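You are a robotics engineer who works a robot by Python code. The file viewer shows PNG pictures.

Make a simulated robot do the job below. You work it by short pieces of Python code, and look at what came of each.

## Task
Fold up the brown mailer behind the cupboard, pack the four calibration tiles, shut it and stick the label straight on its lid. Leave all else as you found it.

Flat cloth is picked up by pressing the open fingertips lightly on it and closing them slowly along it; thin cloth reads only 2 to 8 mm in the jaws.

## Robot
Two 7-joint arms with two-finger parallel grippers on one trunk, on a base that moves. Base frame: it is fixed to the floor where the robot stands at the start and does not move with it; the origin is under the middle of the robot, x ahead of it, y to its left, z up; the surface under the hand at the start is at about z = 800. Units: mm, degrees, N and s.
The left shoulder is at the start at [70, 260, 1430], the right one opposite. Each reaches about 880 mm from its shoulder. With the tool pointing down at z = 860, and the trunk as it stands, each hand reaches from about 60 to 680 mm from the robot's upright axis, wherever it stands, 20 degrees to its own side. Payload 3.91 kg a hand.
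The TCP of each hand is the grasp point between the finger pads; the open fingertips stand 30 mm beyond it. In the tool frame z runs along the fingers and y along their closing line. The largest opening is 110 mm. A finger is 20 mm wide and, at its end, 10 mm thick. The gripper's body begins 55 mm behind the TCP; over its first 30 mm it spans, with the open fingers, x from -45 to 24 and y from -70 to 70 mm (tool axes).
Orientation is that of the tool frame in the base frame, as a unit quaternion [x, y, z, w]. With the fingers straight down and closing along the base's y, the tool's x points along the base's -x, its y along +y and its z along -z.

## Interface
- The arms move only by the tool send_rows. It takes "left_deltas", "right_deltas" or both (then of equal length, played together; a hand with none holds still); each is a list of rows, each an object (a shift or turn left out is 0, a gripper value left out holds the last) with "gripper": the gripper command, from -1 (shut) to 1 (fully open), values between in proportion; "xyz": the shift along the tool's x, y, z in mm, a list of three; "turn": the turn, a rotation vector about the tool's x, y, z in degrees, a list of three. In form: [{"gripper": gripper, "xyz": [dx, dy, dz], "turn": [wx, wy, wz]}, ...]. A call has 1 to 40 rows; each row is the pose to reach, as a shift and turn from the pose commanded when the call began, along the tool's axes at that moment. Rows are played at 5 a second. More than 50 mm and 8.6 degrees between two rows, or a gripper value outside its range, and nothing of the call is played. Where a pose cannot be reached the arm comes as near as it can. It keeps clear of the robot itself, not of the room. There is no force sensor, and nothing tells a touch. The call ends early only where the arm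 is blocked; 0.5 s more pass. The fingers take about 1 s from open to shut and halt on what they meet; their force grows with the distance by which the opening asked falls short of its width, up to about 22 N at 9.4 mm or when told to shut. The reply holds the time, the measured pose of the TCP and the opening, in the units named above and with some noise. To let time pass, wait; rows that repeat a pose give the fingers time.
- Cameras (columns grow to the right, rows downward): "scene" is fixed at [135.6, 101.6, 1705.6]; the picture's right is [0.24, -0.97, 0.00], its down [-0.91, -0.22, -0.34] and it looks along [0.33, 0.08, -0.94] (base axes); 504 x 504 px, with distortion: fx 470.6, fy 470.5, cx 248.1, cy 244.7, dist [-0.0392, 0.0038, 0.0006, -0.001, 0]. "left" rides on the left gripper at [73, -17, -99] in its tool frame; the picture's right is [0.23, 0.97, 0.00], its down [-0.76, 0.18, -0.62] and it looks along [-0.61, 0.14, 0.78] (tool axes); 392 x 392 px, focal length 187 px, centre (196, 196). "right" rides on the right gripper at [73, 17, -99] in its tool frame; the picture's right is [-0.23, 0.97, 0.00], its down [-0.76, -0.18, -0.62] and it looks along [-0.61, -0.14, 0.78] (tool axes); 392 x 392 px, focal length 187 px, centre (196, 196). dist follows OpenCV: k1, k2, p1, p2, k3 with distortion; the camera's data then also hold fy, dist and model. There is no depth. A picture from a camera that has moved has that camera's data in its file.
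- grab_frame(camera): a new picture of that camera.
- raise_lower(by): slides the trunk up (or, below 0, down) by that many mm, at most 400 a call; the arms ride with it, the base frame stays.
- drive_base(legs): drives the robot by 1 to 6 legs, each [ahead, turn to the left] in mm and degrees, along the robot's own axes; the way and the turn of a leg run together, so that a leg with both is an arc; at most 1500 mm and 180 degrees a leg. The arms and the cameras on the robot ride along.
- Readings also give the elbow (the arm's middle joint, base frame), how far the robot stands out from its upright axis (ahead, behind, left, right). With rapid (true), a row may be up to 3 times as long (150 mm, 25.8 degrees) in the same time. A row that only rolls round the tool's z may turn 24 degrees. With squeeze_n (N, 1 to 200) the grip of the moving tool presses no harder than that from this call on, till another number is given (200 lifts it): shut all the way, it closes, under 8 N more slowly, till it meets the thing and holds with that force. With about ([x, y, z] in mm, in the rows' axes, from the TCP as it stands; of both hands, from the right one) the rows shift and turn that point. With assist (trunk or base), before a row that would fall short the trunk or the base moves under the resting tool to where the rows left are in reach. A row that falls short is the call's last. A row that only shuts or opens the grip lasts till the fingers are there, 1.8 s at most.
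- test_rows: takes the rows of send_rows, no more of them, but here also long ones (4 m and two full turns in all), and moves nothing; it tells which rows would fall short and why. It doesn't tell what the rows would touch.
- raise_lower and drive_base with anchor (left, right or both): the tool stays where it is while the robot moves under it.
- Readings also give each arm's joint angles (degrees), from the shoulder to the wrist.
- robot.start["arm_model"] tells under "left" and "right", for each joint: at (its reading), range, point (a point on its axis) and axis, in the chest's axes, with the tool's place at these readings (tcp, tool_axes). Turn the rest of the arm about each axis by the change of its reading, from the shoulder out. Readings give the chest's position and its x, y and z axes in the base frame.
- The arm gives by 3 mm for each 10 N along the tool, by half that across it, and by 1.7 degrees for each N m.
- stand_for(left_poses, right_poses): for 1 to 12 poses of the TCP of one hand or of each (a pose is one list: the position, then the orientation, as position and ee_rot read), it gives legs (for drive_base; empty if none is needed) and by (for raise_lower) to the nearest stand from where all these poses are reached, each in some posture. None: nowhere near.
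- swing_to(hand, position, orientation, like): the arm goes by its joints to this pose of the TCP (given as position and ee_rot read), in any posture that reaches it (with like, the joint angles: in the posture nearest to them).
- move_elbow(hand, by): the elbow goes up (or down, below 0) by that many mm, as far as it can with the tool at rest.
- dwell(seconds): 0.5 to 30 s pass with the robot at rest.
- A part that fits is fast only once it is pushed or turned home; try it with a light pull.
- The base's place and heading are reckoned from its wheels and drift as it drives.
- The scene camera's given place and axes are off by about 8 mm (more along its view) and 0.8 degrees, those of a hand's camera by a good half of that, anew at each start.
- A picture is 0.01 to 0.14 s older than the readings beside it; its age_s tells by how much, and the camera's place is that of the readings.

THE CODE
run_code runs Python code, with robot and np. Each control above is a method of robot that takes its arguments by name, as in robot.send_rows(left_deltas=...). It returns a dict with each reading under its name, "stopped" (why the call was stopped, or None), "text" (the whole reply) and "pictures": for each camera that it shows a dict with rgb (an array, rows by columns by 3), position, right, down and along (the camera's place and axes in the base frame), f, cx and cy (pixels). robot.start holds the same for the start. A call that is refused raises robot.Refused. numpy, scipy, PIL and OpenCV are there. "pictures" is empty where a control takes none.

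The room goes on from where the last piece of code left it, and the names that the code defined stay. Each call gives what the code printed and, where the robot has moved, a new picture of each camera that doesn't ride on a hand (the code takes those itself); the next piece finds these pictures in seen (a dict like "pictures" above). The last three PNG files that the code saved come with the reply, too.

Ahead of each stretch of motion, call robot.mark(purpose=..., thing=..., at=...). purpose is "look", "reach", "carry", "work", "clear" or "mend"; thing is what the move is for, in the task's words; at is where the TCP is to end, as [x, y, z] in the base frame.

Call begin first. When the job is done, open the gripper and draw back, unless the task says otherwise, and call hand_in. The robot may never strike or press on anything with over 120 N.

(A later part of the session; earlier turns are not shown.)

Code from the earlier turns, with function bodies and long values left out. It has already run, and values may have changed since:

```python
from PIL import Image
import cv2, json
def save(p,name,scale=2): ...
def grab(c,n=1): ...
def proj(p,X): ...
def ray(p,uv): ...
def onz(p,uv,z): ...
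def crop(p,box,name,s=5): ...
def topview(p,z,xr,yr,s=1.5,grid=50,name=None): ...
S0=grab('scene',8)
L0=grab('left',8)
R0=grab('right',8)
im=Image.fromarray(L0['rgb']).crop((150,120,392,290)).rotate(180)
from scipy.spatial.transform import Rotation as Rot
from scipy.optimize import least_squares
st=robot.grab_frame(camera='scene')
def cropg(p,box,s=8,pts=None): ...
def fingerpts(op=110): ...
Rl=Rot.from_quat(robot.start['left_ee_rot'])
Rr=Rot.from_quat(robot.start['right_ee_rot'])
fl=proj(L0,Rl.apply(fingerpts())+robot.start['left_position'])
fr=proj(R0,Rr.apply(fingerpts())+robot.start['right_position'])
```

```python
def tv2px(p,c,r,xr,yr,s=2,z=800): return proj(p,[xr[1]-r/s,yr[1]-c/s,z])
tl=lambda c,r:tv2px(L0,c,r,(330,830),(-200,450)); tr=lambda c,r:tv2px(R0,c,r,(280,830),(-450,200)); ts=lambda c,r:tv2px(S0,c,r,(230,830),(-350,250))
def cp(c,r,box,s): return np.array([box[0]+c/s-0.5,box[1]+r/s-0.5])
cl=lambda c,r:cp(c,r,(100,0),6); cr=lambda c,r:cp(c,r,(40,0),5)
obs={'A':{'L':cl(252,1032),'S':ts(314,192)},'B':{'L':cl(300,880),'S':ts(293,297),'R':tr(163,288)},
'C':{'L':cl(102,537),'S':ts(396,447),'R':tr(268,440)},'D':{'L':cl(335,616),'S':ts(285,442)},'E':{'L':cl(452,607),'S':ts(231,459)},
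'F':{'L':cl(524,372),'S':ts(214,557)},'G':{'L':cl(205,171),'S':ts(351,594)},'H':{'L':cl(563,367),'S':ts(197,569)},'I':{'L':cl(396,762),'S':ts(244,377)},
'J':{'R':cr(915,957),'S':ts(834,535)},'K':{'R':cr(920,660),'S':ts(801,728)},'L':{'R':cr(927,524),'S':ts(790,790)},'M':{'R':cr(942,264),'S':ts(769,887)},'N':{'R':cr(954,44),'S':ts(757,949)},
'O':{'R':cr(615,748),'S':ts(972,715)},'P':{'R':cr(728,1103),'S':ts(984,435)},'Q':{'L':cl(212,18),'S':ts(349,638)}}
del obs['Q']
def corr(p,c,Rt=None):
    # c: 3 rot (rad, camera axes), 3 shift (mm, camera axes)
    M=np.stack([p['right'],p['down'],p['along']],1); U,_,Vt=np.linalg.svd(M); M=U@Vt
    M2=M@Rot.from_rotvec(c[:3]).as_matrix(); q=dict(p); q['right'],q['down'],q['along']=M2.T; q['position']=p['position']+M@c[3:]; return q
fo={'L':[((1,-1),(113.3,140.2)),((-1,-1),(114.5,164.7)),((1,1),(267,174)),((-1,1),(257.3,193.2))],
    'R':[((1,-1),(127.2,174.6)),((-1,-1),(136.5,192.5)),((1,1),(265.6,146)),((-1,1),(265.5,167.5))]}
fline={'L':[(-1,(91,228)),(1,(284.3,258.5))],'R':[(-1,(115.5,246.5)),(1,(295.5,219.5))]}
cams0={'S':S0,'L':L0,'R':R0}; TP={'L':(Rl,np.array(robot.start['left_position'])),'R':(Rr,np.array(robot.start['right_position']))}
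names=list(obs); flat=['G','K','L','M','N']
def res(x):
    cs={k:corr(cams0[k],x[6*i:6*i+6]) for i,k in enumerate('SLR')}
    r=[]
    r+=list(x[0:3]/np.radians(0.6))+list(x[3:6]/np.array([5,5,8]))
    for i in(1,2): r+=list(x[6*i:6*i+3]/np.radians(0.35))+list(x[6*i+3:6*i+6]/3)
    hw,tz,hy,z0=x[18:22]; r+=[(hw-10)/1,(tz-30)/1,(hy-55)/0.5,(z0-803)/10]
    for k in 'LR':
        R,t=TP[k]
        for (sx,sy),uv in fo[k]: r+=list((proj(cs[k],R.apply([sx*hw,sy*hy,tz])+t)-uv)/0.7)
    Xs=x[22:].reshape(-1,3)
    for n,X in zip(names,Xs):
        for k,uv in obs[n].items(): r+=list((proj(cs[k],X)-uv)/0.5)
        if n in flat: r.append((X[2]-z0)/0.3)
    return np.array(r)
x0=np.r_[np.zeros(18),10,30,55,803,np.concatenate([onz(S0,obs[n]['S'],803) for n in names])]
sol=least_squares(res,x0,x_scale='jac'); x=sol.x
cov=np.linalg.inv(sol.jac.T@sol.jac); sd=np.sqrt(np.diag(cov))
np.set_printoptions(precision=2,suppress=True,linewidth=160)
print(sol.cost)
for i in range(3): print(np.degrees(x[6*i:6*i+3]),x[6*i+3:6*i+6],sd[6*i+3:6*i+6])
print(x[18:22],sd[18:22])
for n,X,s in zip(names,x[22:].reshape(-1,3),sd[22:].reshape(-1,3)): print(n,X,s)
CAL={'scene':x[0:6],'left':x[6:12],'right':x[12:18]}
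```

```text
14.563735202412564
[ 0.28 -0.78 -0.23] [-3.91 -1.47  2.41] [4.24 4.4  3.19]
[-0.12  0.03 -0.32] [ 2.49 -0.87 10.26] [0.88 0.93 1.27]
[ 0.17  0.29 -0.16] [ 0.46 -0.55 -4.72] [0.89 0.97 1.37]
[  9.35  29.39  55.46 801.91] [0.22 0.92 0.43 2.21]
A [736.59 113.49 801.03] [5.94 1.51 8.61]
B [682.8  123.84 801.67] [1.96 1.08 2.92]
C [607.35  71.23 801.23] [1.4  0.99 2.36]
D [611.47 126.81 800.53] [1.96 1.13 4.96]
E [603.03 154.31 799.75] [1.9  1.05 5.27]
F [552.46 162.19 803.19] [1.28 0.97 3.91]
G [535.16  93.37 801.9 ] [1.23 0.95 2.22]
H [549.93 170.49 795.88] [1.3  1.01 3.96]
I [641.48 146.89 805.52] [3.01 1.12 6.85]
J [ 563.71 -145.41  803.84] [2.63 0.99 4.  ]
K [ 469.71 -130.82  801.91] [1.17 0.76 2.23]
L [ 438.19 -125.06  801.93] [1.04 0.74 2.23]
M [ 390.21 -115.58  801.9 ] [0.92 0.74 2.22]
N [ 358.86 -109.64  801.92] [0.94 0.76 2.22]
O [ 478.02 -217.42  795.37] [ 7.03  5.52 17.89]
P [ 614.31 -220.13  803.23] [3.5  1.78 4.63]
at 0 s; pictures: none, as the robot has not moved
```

```python
def G(c,n=4):
    return corr(grab(c,n),CAL[c])
Sc=corr(S0,CAL['scene']); Lc=corr(L0,CAL['left']); Rc=corr(R0,CAL['right'])
class Frame:
    def __init__(s,x,y,z,yaw): s.o=np.array([x,y,z],float); s.yaw=yaw; s.R=Rot.from_euler('z',yaw,degrees=True)
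    def w(s,p): p=np.asarray(p,float); return p@s.R.as_matrix().T+s.o
    def b(s,p): return (np.asarray(p,float)-s.o)@s.R.as_matrix()
def boxview(p,B,w,ur,vr,s=2,grid=20,name=None):
    us=np.arange(ur[1],ur[0],-1/s); vs=np.arange(vr[1],vr[0],-1/s)
    U,V=np.meshgrid(us,vs,indexing='ij')
    W=B.w(np.stack([U,V,np.full_like(U,w)],-1))
    uv=proj(p,W).astype(np.float32); uv[((W-p['position'])@p['along'])<1]=-10
    im=cv2.remap(p['rgb'],uv[...,0],uv[...,1],cv2.INTER_CUBIC).copy()
    for u in range(int(np.ceil(ur[0]/grid))*grid,int(ur[1]),grid):
        r=int((ur[1]-u)*s); cv2.putText(im,str(u),(2,r+4),0,0.35,(255,0,0),1)
        for v in range(int(np.ceil(vr[0]/grid))*grid,int(vr[1]),grid):
            c=int((vr[1]-v)*s); im[max(r-1,0):r+1,max(c-1,0):c+1]=(255,0,0)
    for v in range(int(np.ceil(vr[0]/grid))*grid,int(vr[1]),grid):
        c=int((vr[1]-v)*s); cv2.putText(im,str(v),(c-12,12),0,0.35,(255,0,0),1)
    if name: Image.fromarray(im).save(name)
    return im
Ps=onz(Sc,np.array([ts(801,728),ts(790,790),ts(769,887),ts(757,949),ts(349,638),ts(338,702),ts(318,799),ts(307,861)]),802)
print(Ps); c=Ps.mean(0); d=Ps[4:].mean(0)-Ps[:4].mean(0); yaw=np.degrees(np.arctan2(-d[0],d[1])); print(c,yaw,np.linalg.norm(d))
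B=Frame(c[0],c[1],802,yaw)
boxview(Sc,B,0,(-180,400),(-320,320),2,name='a.png')
boxview(Rc,B,0,(-80,200),(-300,0),4,name='b.png')
boxview(Lc,B,0,(20,380),(0,300),3.5,name='c.png');
```

```text
[[ 468.94 -130.64  802.  ]
 [ 438.1  -125.43  802.  ]
 [ 389.85 -115.42  802.  ]
 [ 359.01 -109.72  802.  ]
 [ 512.92   94.16  802.  ]
 [ 480.99   99.38  802.  ]
 [ 432.59  108.93  802.  ]
 [ 401.65  114.15  802.  ]]
[435.51  -8.07 802.  ] -10.860677246008303 228.551494406833
at 0 s; pictures: a.png, b.png, c.png
```

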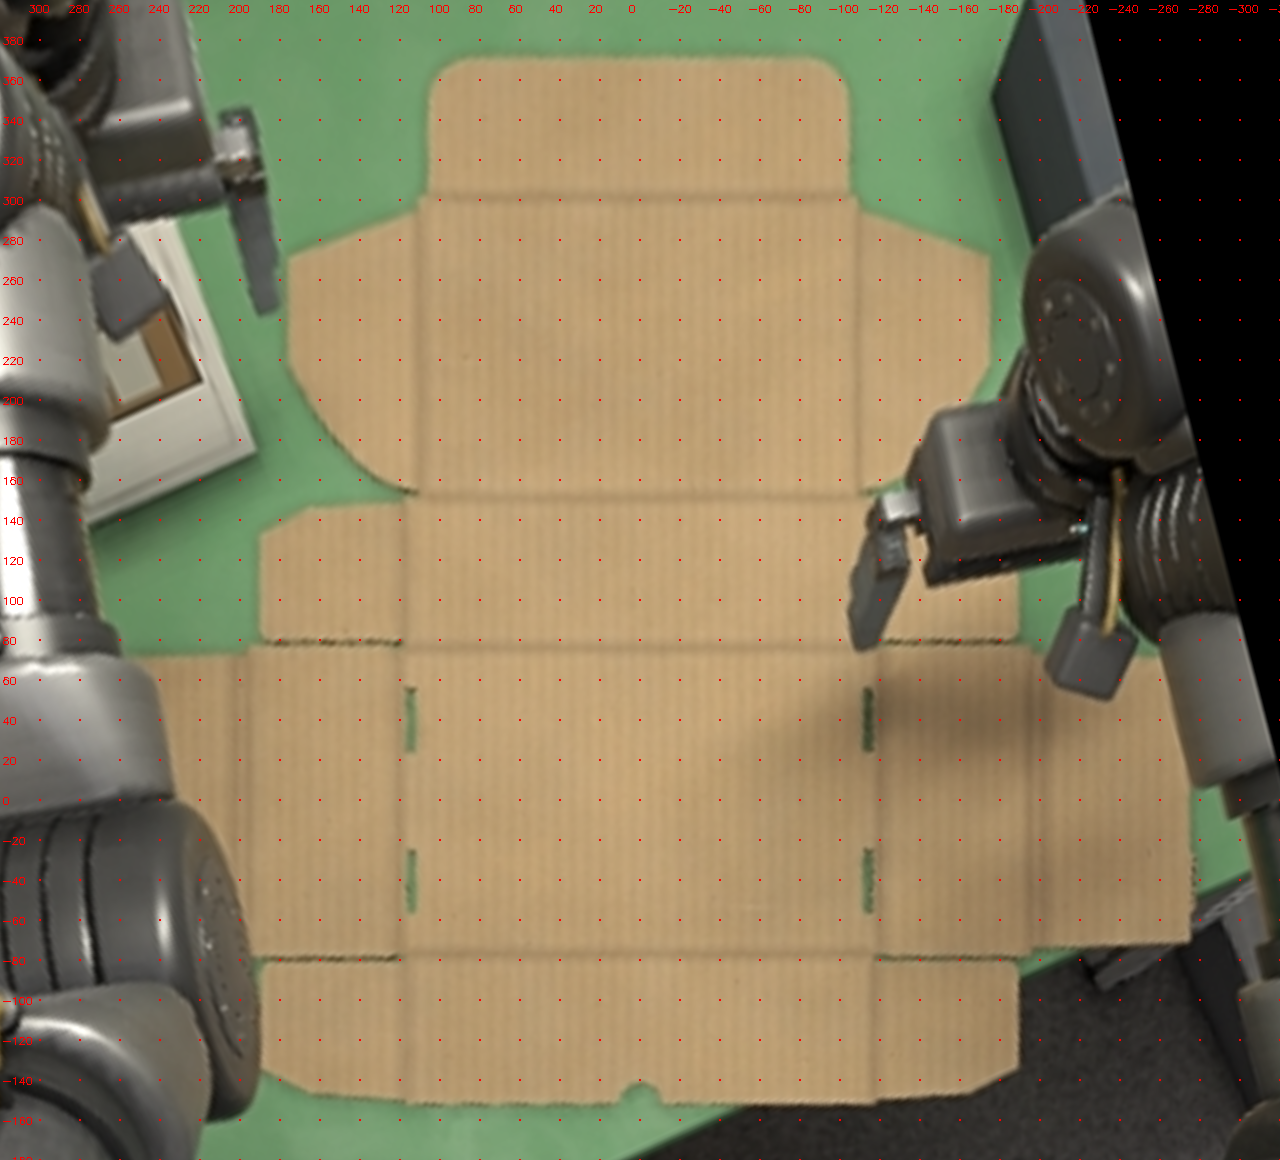

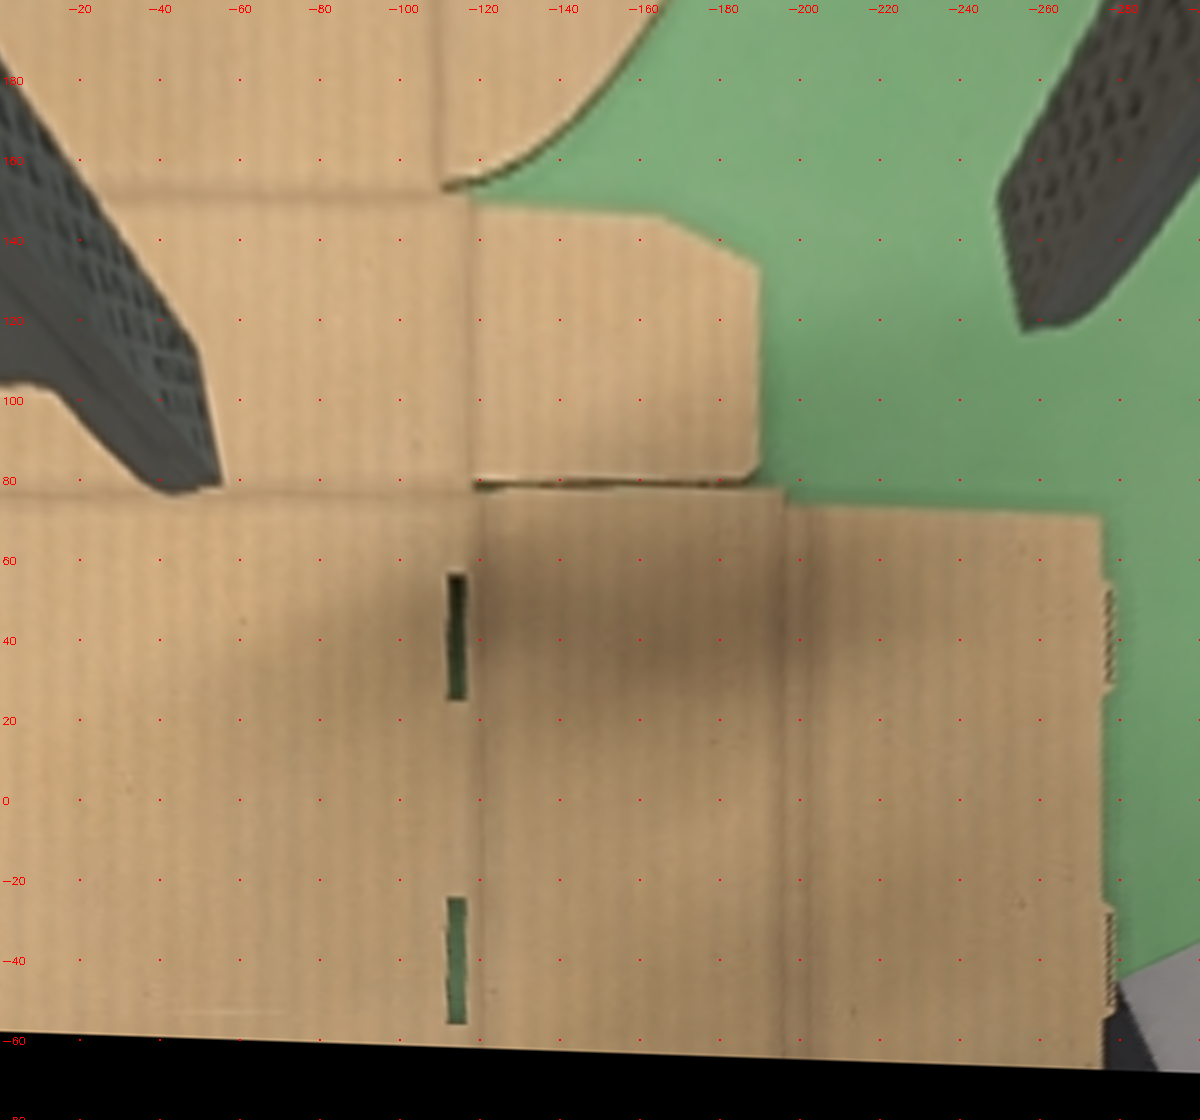

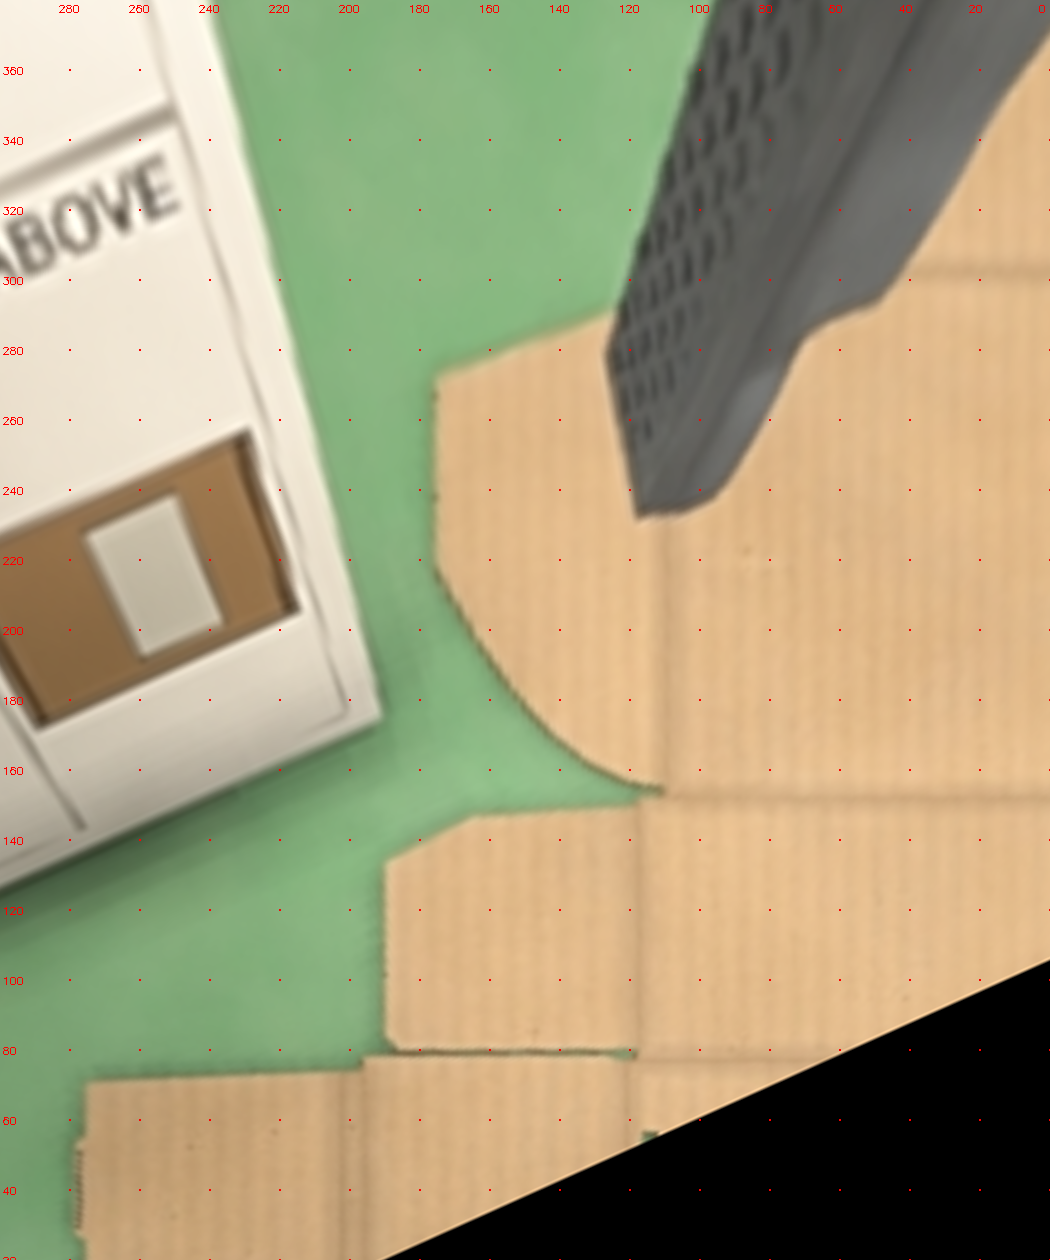

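```python
import time
from scipy.spatial.transform import Slerp, RotationSpline
from scipy.interpolate import PchipInterpolator, CubicSpline
A=lambda *a: np.array(a,float)
unit=lambda v: np.asarray(v,float)/np.linalg.norm(v)
sind=lambda a: np.sin(np.radians(a)); cosd=lambda a: np.cos(np.radians(a))
def rv(ax,deg): return Rot.from_rotvec(unit(ax)*np.radians(deg))
def ori(d,xh):
    z=unit(d); x=unit(np.asarray(xh,float)-z*(z@np.asarray(xh,float))); return Rot.from_matrix(np.stack([x,np.cross(z,x),z],1))
def oriy(d,yh):
    z=unit(d); y=unit(np.asarray(yh,float)-z*(z@np.asarray(yh,float))); return Rot.from_matrix(np.stack([np.cross(y,z),y,z],1))
LAST=dict(robot.start)
CMD={h:[A(*LAST[h+'_position']),Rot.from_quat(LAST[h+'_ee_rot']),110.0] for h in('left','right')}
def meas(h): return A(*LAST[h+'_position']),Rot.from_quat(LAST[h+'_ee_rot'])
def pose(tip,R,op,pt=(0,0,30),F=None):
    # tool point pt at box-frame point tip, box-frame orientation R
    F=F or B
    Rw=F.R*R; return [F.w(tip)-Rw.apply(pt),Rw,float(op)]
def path(start,wps,v=35,w=7,n=None,ease=True):
    P=[start]+list(wps)
    seg=[max(np.linalg.norm(b[0]-a[0])/v,np.degrees((a[1].inv()*b[1]).magnitude())/w,abs(b[2]-a[2])/30,1e-3) for a,b in zip(P,P[1:])]
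    t=np.r_[0,np.cumsum(seg)]
    fp=PchipInterpolator(t,np.array([p[0] for p in P])) ; fo_=PchipInterpolator(t,[p[2] for p in P])
    sl=Slerp(t,Rot.concatenate([p[1] for p in P]))
    n0=n; n=n or max(1,int(np.ceil(t[-1]*(1.15 if ease else 1))))
    while True:
        s=np.arange(1,n+1)/n
        if ease and n>3: s=0.6*s+0.4*(3*s*s-2*s**3)
        tt=np.clip(s*t[-1],0,t[-1]); out=[[fp(q),sl(q),float(fo_(q))] for q in tt]
        Q=[start]+out
        if all(np.linalg.norm(b[0]-a[0])<49 and np.degrees((a[1].inv()*b[1]).magnitude())<8.4 for a,b in zip(Q,Q[1:])): return out
        n+=1
def rows(h,ps,start=None):
    p0,R0_,_=start or CMD[h]
    return [{'xyz':[float(a) for a in R0_.inv().apply(p-p0)],'turn':[float(a) for a in np.degrees((R0_.inv()*R).as_rotvec())],'gripper':float(np.clip(op/55-1,-1,1))} for p,R,op in ps]
def pad(L,R):
    n=max(len(L or []),len(R or []))
    return (L+[L[-1]]*(n-len(L)) if L else None),(R+[R[-1]]*(n-len(R)) if R else None)
def test(L=None,R=None):
    L,R=pad(L,R); n=len(L or R); idx=list(range(n)) if n<=40 else [int(round(i)) for i in np.linspace(0,n-1,40)]
    kw={}
    if L: kw['left_deltas']=rows('left',[L[i] for i in idx])
    if R: kw['right_deltas']=rows('right',[R[i] for i in idx])
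    r=robot.test_rows(**kw); print('TEST:',r['text']); return r
def report(hs=('left','right')):
    for h in hs:
        p,R=meas(h); print(h,'pos',p,'err(box)',B.R.inv().apply(p-CMD[h][0]),'roterr',np.degrees(B.R.inv().apply((R*CMD[h][1].inv()).as_rotvec())),'open',LAST[h+'_opening'],'q',LAST[h+'_joint angles'])
    print('t',LAST['t'],'chest',LAST['chest position'],'base',LAST['robot x, y, heading'])
def run(L=None,R=None,quiet=False,**kw0):
    L,R=pad(L,R); n=len(L or R)
    for i in range(0,n,40):
        kw=dict(kw0)
        if L: kw['left_deltas']=rows('left',L[i:i+40])
        if R: kw['right_deltas']=rows('right',R[i:i+40])
        r=robot.send_rows(**kw); LAST.update(r)
        if L: CMD['left']=list(L[i:i+40][-1])
        if R: CMD['right']=list(R[i:i+40][-1])
        if r['stopped'] or 'short' in r['text']:
            print('!!',r['stopped'],r['text']); report(); return False
    if not quiet: report()
    return True
AM=robot.start['arm_model']
def fk(h,q,chest=None):
    m=AM[h]; R=np.eye(3); t=np.zeros(3); pts=[]
    for i in range(7):
        a=R@A(*m['axis'][i]); p=R@A(*m['point'][i])+t; pts.append(p)
        Ri=Rot.from_rotvec(a/np.linalg.norm(a)*np.radians(q[i]-m['at'][i])).as_matrix()
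        R=Ri@R; t=Ri@(t-p)+p
    c=A(*LAST['chest position']) if chest is None else chest
    return R@A(*m['tcp'])+t+c, Rot.from_matrix(R@np.array(m['tool_axes']).T), np.array(pts)+c
def ik(h,ps,q0=None,chest=None,margin=2):
    q0=A(*(LAST[h+'_joint angles'] if q0 is None else q0)); rg=np.array(AM[h]['range']); lo,hi=rg[:,0]+margin,rg[:,1]-margin
    def f(q):
        p,R,_=fk(h,q,chest); return np.r_[p-ps[0],np.degrees((R*ps[1].inv()).as_rotvec())*3,(q-q0)*0.01]
    s=least_squares(f,np.clip(q0,lo+1e-3,hi-1e-3),bounds=(lo,hi),max_nfev=60)
    return s.x,np.linalg.norm(s.fun[:6])
# box model
def rotab(P,p0,ax,deg): return rv(ax,deg).apply(np.asarray(P,float)-p0)+p0
curve=[(153,110),(156,125),(163.7,137.5),(177,150),(191.4,160.3),(200,166),(218,176)]
def panels(a):
    g=lambda k:a.get(k,0); out={}; h=-1.3
    P3=lambda L:np.array([(u,v,h) for u,v in L],float)
    out['base']=P3([(-76.5,-121),(76.5,-121),(76.5,121),(-76.5,121)])
    for nm,su in(('F',-1),('B',1)):
        T=lambda P,su=su,nm=nm:rotab(P,A(su*76.5,0,h),(0,-su,0),g(nm))
        out[nm]=T(P3([(su*76.5,-117.5),(su*152,-117.5),(su*152,117.5),(su*76.5,117.5)]))
        for s,sv in(('l',1),('r',-1)):
            out[nm+s]=T(rotab(P3([(su*u,sv*v) for u,v in[(80,117.5),(150,117.5),(146.5,165),(134,190),(83,190),(80,187)]]),A(0,sv*117.5,h),(sv,0,0),g(nm+s)))
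    TL=lambda P:rotab(rotab(P,A(152,0,h),(0,-1,0),g('L')),A(76.5,0,h),(0,-1,0),g('B'))
    out['L']=TL(P3([(152,-110),(301.5,-110),(301.5,110),(152,110)]))
    out['T']=TL(rotab(P3([(301.5,-105),(355,-105),(367,-99),(372,-87),(372,87),(367,99),(355,105),(301.5,105)]),A(301.5,0,h),(0,-1,0),g('T')))
    for s,sv in(('l',1),('r',-1)):
        out['L'+s]=TL(rotab(P3([(u,sv*v) for u,v in curve+[(272,176),(295,110)]]),A(0,sv*110,h),(sv,0,0),g('L'+s)))
        T1=lambda P:rotab(P,A(0,sv*121,h),(sv,0,0),g('O'+s)); T2=lambda P:T1(rotab(P,A(0,sv*196,h),(sv,0,0),g('I'+s)/2)); T3=lambda P:T2(rotab(P,A(0,sv*202.5,h),(sv,0,0),g('I'+s)/2))
        out['O'+s]=T1(P3([(-78,sv*121),(78,sv*121),(78,sv*196),(-78,sv*196)]))
        out['I'+s]=T3(P3([(-74,sv*202.5),(74,sv*202.5),(71.5,sv*275.5),(-71.5,sv*275.5)]))
    return out
def samp(P,step=5):
    c=P.mean(0); o=[]
    for a,b in zip(P,np.roll(P,-1,0)):
        e=np.linspace(a,b,int(np.linalg.norm(b-a)/step)+2)
        for f in(1,.85,.7,.55,.4,.2): o.append(c+(e-c)*f)
    return np.vstack(o)
def prims(h,op):
    sy=-17 if h=='left' else 17; o=max(op,0)/2
    return {'f+':(A(-10,o,-55),A(10,o+10,30)),'f-':(A(-10,-o-10,-55),A(10,-o,30)),'k+':(A(-11,o,-55),A(11,o+16,2)),'k-':(A(-11,-o-16,-55),A(11,-o,2)),
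            'body':(A(-45,-70,-85),A(24,70,-55)),'body2':(A(-48,-60,-135),A(35,60,-85)),'cam':(A(55,sy-20,-130),A(100,sy+20,-85)),'wrist':(A(-48,-48,-240),A(48,48,-135))}
def sdbox(P,lo,hi):
    q=np.abs(P-(lo+hi)/2)-(hi-lo)/2; return np.linalg.norm(np.maximum(q,0),axis=-1)+np.minimum(q.max(-1),0)
def corners(lo,hi): return np.array([[x,y,z] for x in(lo[0],hi[0]) for y in(lo[1],hi[1]) for z in(lo[2],hi[2])])
OBST={}
def clear(h,ps,a,thr=8,other=None):
    out=[]; S={k:B.w(samp(P)) for k,P in panels(a).items()}; S.update(OBST)
    if other is not None:
        oh='left' if h=='right' else 'right'; g=np.linspace(0,1,6); G3=np.array(np.meshgrid(g,g,g)).reshape(3,-1).T
        S['other']=np.vstack([other[1].apply(lo+G3*(hi-lo))+other[0] for lo,hi in prims(oh,other[2]).values()])
    for nm,(lo,hi) in prims(h,ps[2]).items():
        z=(ps[1].apply(corners(lo,hi))+ps[0])[:,2].min()-ZT
        if z<thr: out.append(f'{nm}/table {z:.0f}')
        for k,P in S.items():
            d=sdbox(ps[1].inv().apply(P-ps[0]),lo,hi).min()
            if d<(thr if k!='other' else 25): out.append(f'{nm}/{k} {d:.0f}')
    return out
ZT=799.4
def overlay(p,a,s=2,box=None,F=None,keys=None,col=(255,0,255)):
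    F=F or B; box=box or (0,0,p['rgb'].shape[1],p['rgb'].shape[0])
    im=Image.fromarray(p['rgb']).crop(box); im=np.array(im.resize((int(im.width*s),int(im.height*s)),Image.BICUBIC))
    if a is not None:
      for k,P in panels(a).items():
        if keys and k not in keys: continue
        for a_,b_ in zip(P,np.roll(P,-1,0)):
            e=F.w(np.linspace(a_,b_,int(np.linalg.norm(b_-a_)/4)+2)); e=e[((e-p['position'])@p['along'])>20]
            for q in (proj(p,e)-box[:2]+0.5)*s:
                if 0<=q[0]<im.shape[1]-1 and 0<=q[1]<im.shape[0]-1: im[int(q[1]):int(q[1])+2,int(q[0]):int(q[0])+2]=col
    return im
def sv(im,name): Image.fromarray(im).save(name)
print(B.b(onz(Rc,cr(658,1160),ZT)), B.b(onz(Sc,A(478,172),ZT)), B.b(onz(Sc,A(292,171),ZT)))
sv(cropg(Sc,(440,130,504,260),9),'a.png'); sv(overlay(Sc,{},2.2),'b.png')
```

```text
[ 250.3 -205.    -2.6] [ 349.57 -178.21   -2.6 ] [180.09 192.46  -2.6 ]
at 0 s; pictures: a.png, b.png
```

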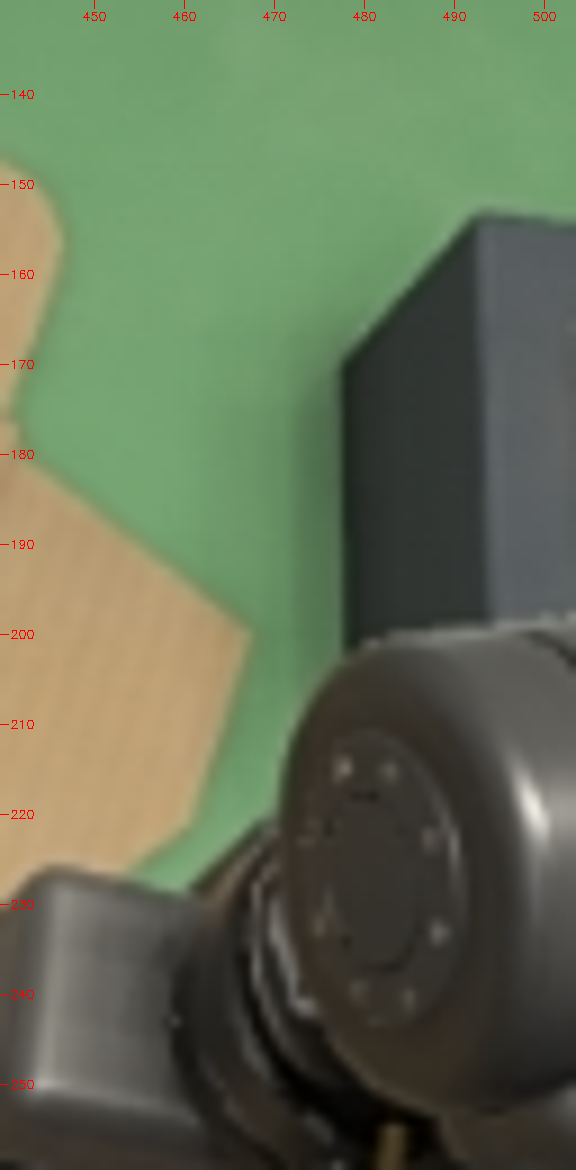

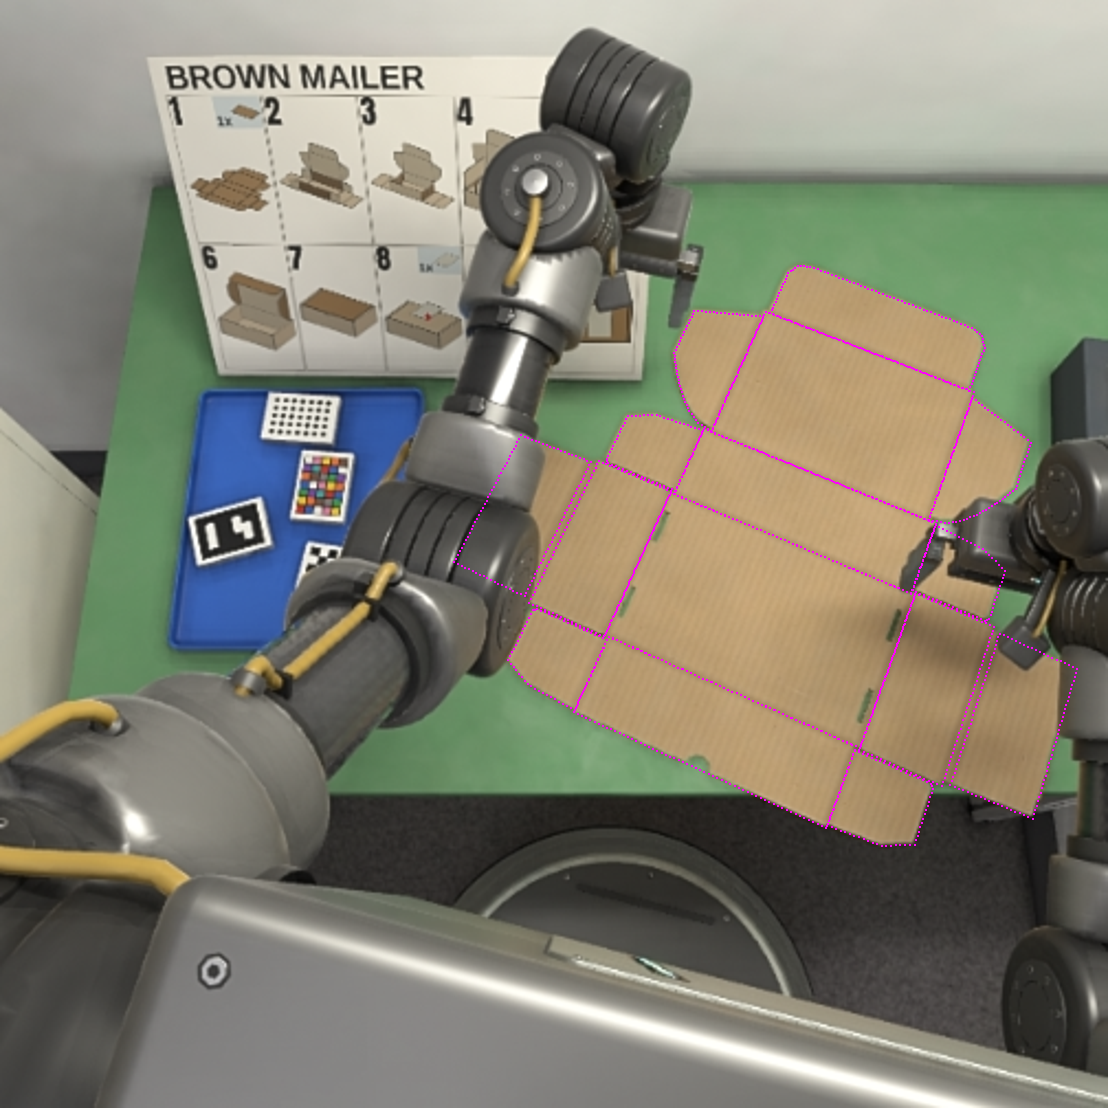

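```python
def lean(a,yaw=0):
    return rv((0,0,1),yaw)*ori((sind(a),0,-cosd(a)),(-1,0,0))
RH=lean(35)
hold_hi=pose((-24,50,14),RH,90,(10,0,30)); hold=pose((-20,50,-3),RH,90,(10,0,30))
m=unit((0.61,0.79,0)); P0=A(184,-155.6,0); UP=A(0,0,1)
def Rm(al,m=m): return oriy(m*sind(al)-UP*cosd(al),m)
def act(tip,R,op,s=-1): return pose(tip,R,op,(0,s*op/2,30))
pre=act(P0-m*14+UP*100,Rm(4),100)
Lp=path(CMD['left'],[pose((0,75,80),lean(24,3),95,(10,0,30)),hold_hi],v=30)
Rp=path(CMD['right'],[pre],n=len(Lp))
print(len(Lp),len(Rp)); test(Lp,Rp)
for l,r in list(zip(Lp,Rp))[::2]: print(clear('left',l,{},other=r),clear('right',r,{}))
q=None
for ps in [pre,act(P0,Rm(4),100),act(P0+UP*15,Rm(45),100),act((180,-105,25),Rm(50,unit((.3,.95,0))),70)]:
    q,e=ik('right',ps,q); print(q,e,clear('right',ps,{},other=hold))
print(ik('left',hold),clear('left',hold,{'B':125}))
d=ray(Sc,A(493,153)); pb=onz(Sc,A(477.5,170.5),ZT); t=np.linalg.norm((pb-Sc['position'])[:2])/np.linalg.norm(d[:2]); print('printer top',Sc['position']+t*d,pb)
```

```text
12 12
TEST: every row is in reach
[] []
[] []
[] []
[] []
[] []
[] []
[ 31.66  -5.98  -5.93  63.55   6.3  -92.34  50.37] 0.002799358627454951 []
[ 40.59  -7.25  -2.99  28.02   3.08 -65.7   52.59] 0.007239377011119078 ['f-/table 2', 'f-/Lr 1']
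[ 18.55  -7.1   27.79  64.6  -44.82 -50.47  63.22] 0.0035348982354699836 []
[ 26.63  -2.47  28.64  45.63 -59.71 -47.72  55.57] 0.0022025976764970248 []
(array([ -0.86,   3.44, -48.57,  86.31,  30.86, -50.28,   8.55]), np.float64(0.010865506623583895)) ['f+/table -0', 'f+/base -1', 'f-/table -0', 'f-/base 1']
printer top [ 748.77 -247.55  872.02] [ 748.73 -247.61  799.4 ]
at 0 s; pictures: scene
```

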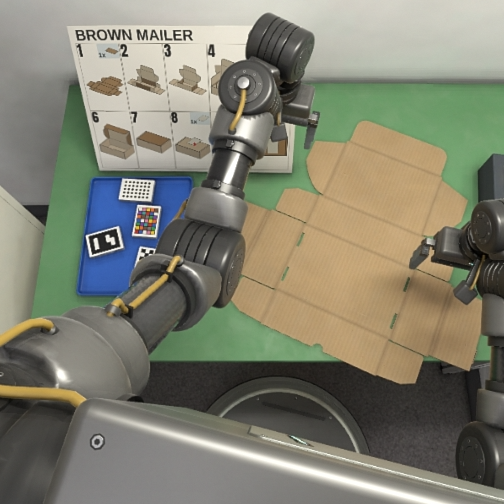

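```python
robot.mark(purpose='reach',thing='brown mailer: hold the base, get at the lid edge',at=[float(a) for a in hold[0]])
run(Lp,Rp)
HIST=[]
def snap(n=4):
    global S,Lw,Rw
    raw={c:grab(c,n) for c in('scene','left','right')}; HIST.append((raw,dict((k,v) for k,v in LAST.items() if k!='pictures')))
    S,Lw,Rw=[corr(raw[c],CAL[c]) for c in('scene','left','right')]
def show(a=None,s=(2.2,2.6,2.6)):
    sv(overlay(S,a,s[0]),'s.png'); sv(overlay(Lw,a,s[1]),'l.png'); sv(overlay(Rw,a,s[2]),'r.png')
snap(); show({})
```

```text
left pos [412.7  47.1 846. ] err(box) [ 0.22 -0.11 -0.31] roterr [0.04 0.06 0.05] open 90.5 q [27.1, 18.5, -92.3, 91.3, 20.7, -65.6, 63.4]
right pos [ 611.8 -172.5  934.7] err(box) [-0.53  0.59 -0.71] roterr [-0.08  0.06 -0.03] open 99.7 q [31.6, -5.9, -5.8, 63.4, 5.4, -92.3, 51.1]
t 3.2 chest [-0.1, -0.3, 1429.3] base [0.4, 0.5, -0.1]
at 3 s; pictures: scene, s.png, l.png, r.png
```

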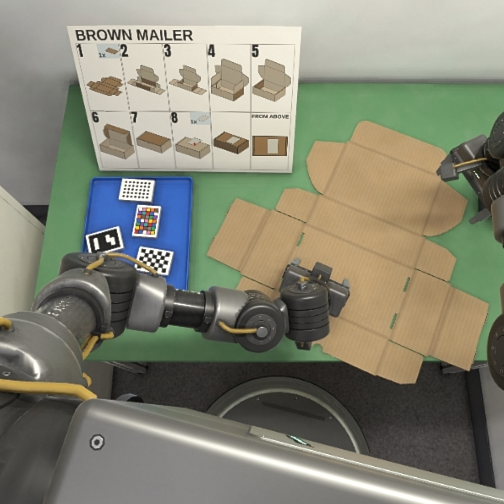

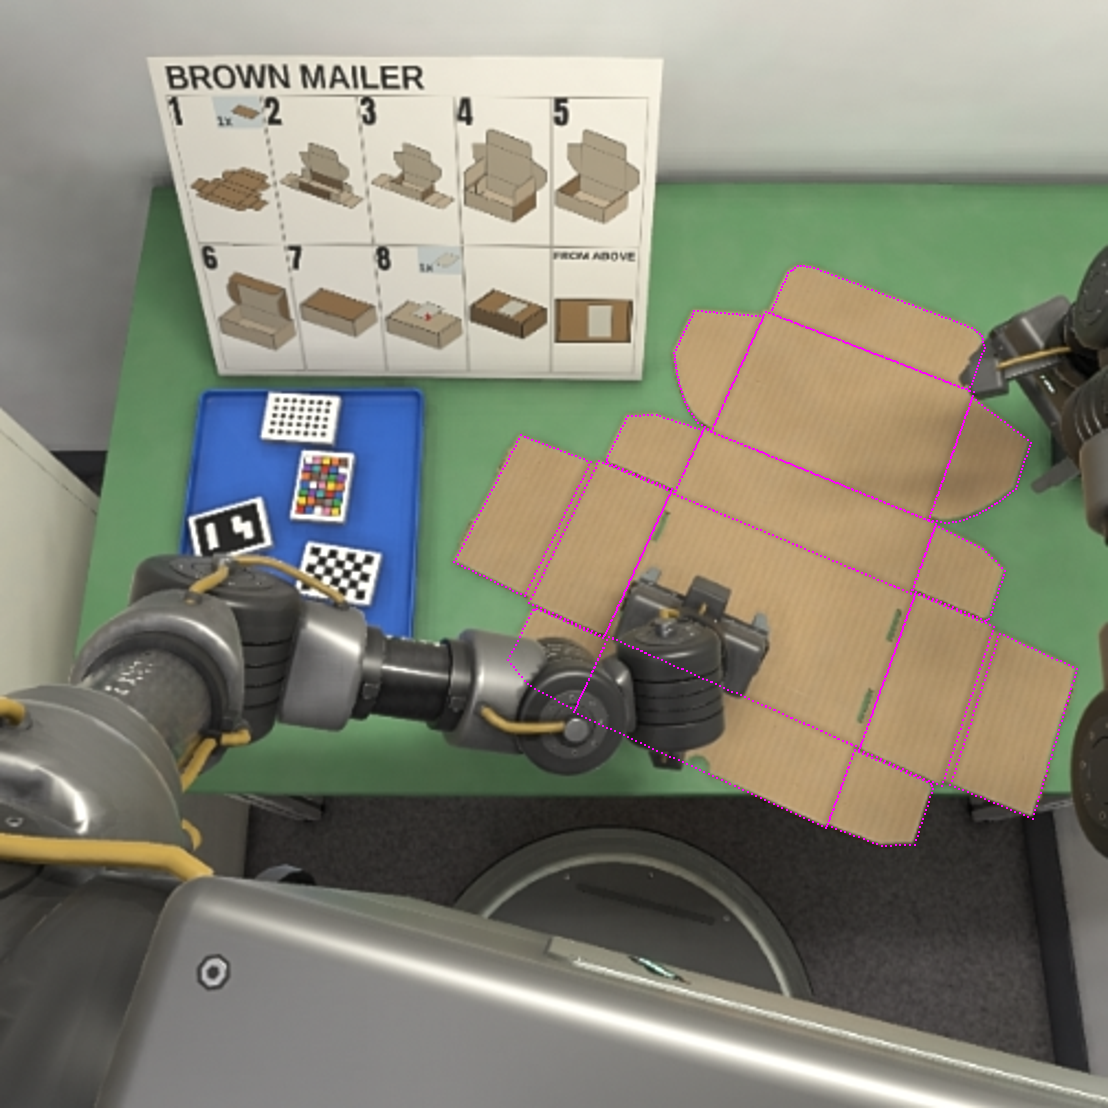

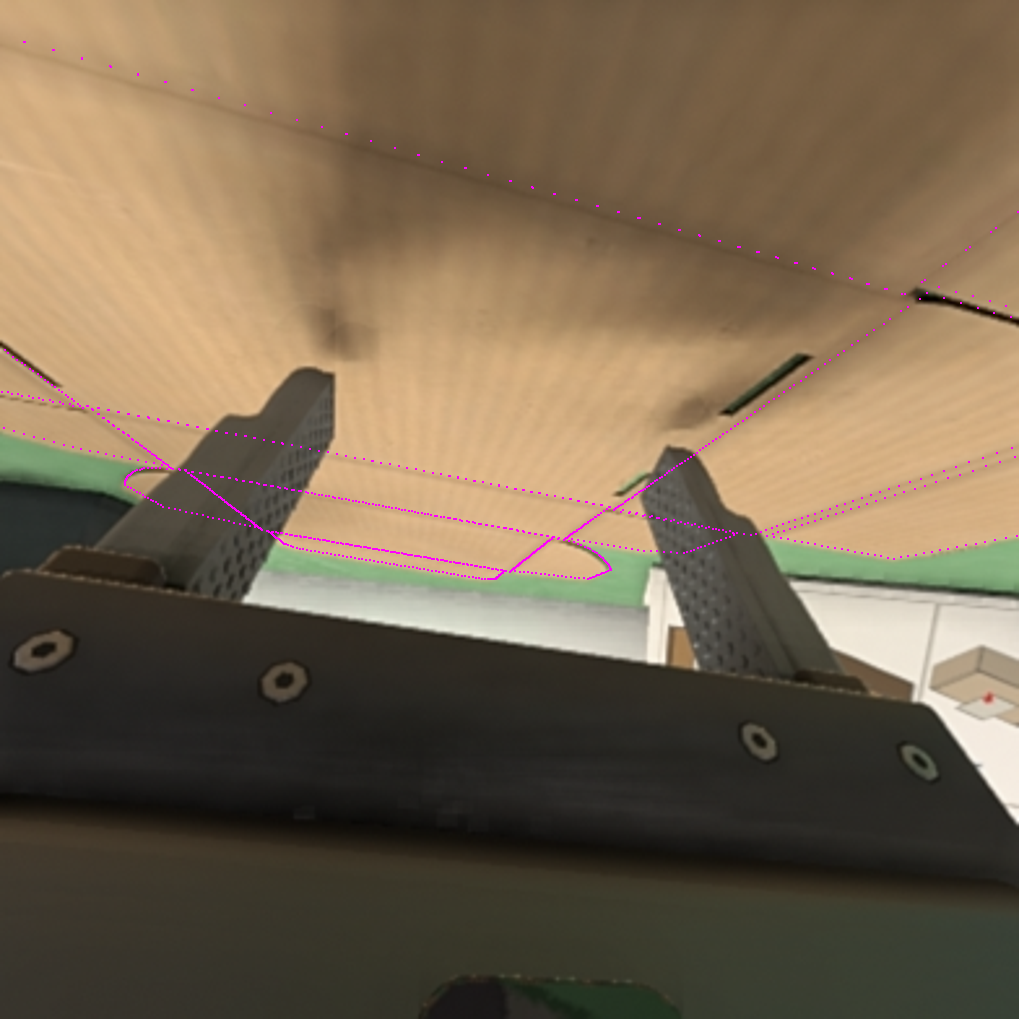

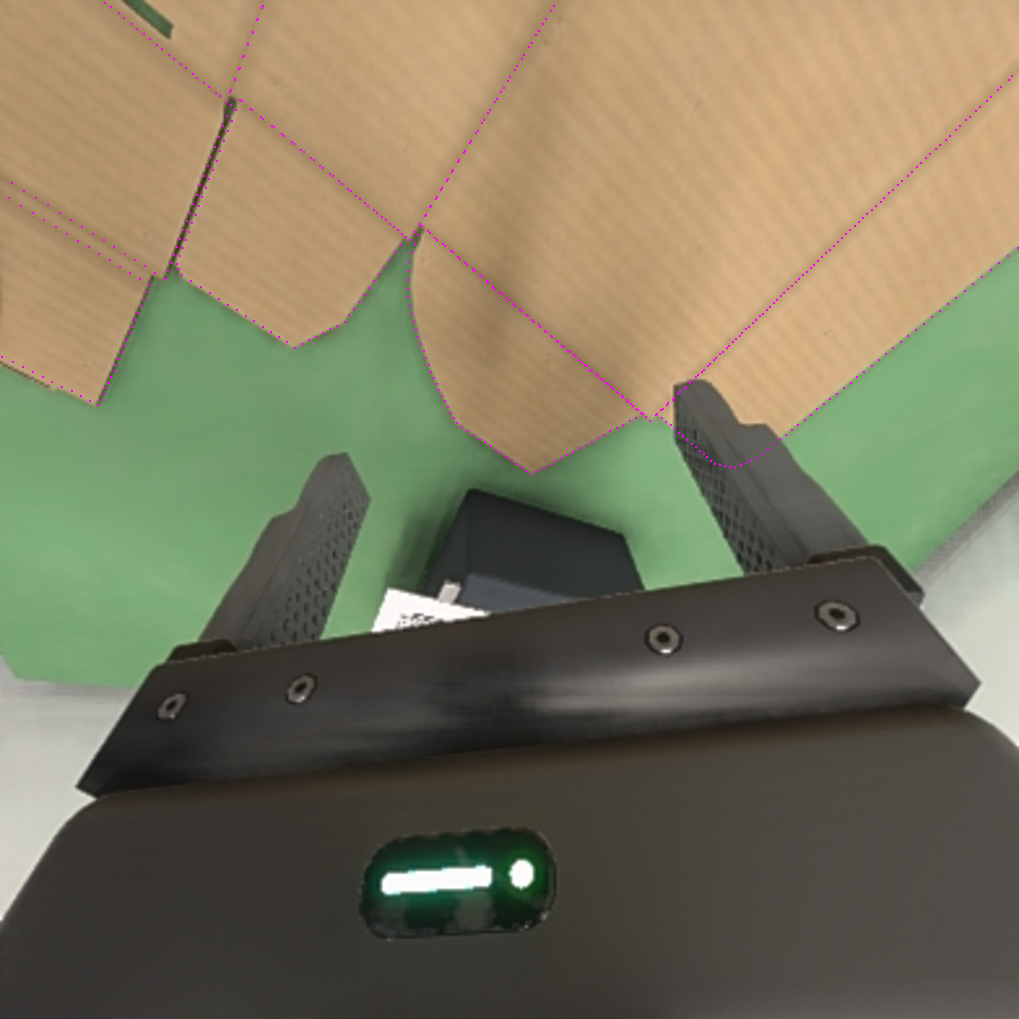

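```python
S1=S;R1=Rw
sv(cropg(Rw,(130,175,260,255),10),'a.png')
crop(grab('scene',8),(200,50,305,175),'b.png',9)
for z in (865,872,876):
    print(z,[B.b(onz(Rw,A(*q)/2.6-0.5,z)) for q in[(387,589),(372,632),(488,612),(448,581),(466,573)]])
print(B.b(onz(Rw,A(472,489)/2.6-0.5,ZT)),B.b(onz(Rw,A(622,534)/2.6-0.5,ZT)))
topview(S,812,(280,620),(280,600),3.5,grid=20,name='c.png');
```

```text
865 [array([ 226.12, -244.37,   63.  ]), array([ 236.7 , -277.73,   63.  ]), array([ 278.26, -228.98,   63.  ]), array([ 247.61, -222.1 ,   63.  ]), array([ 251.61, -212.37,   63.  ])]
872 [array([ 223.09, -237.48,   70.  ]), array([ 233.25, -269.5 ,   70.  ]), array([ 273.13, -222.71,   70.  ]), array([ 243.72, -216.11,   70.  ]), array([ 247.56, -206.77,   70.  ])]
876 [array([ 221.37, -233.55,   74.  ]), array([ 231.28, -264.8 ,   74.  ]), array([ 270.21, -219.13,   74.  ]), array([ 241.5 , -212.69,   74.  ]), array([ 245.25, -203.57,   74.  ])]
[ 251.21 -206.42   -2.6 ] [ 351.54 -176.53   -2.6 ]
at 3 s; pictures: a.png, b.png, c.png
```

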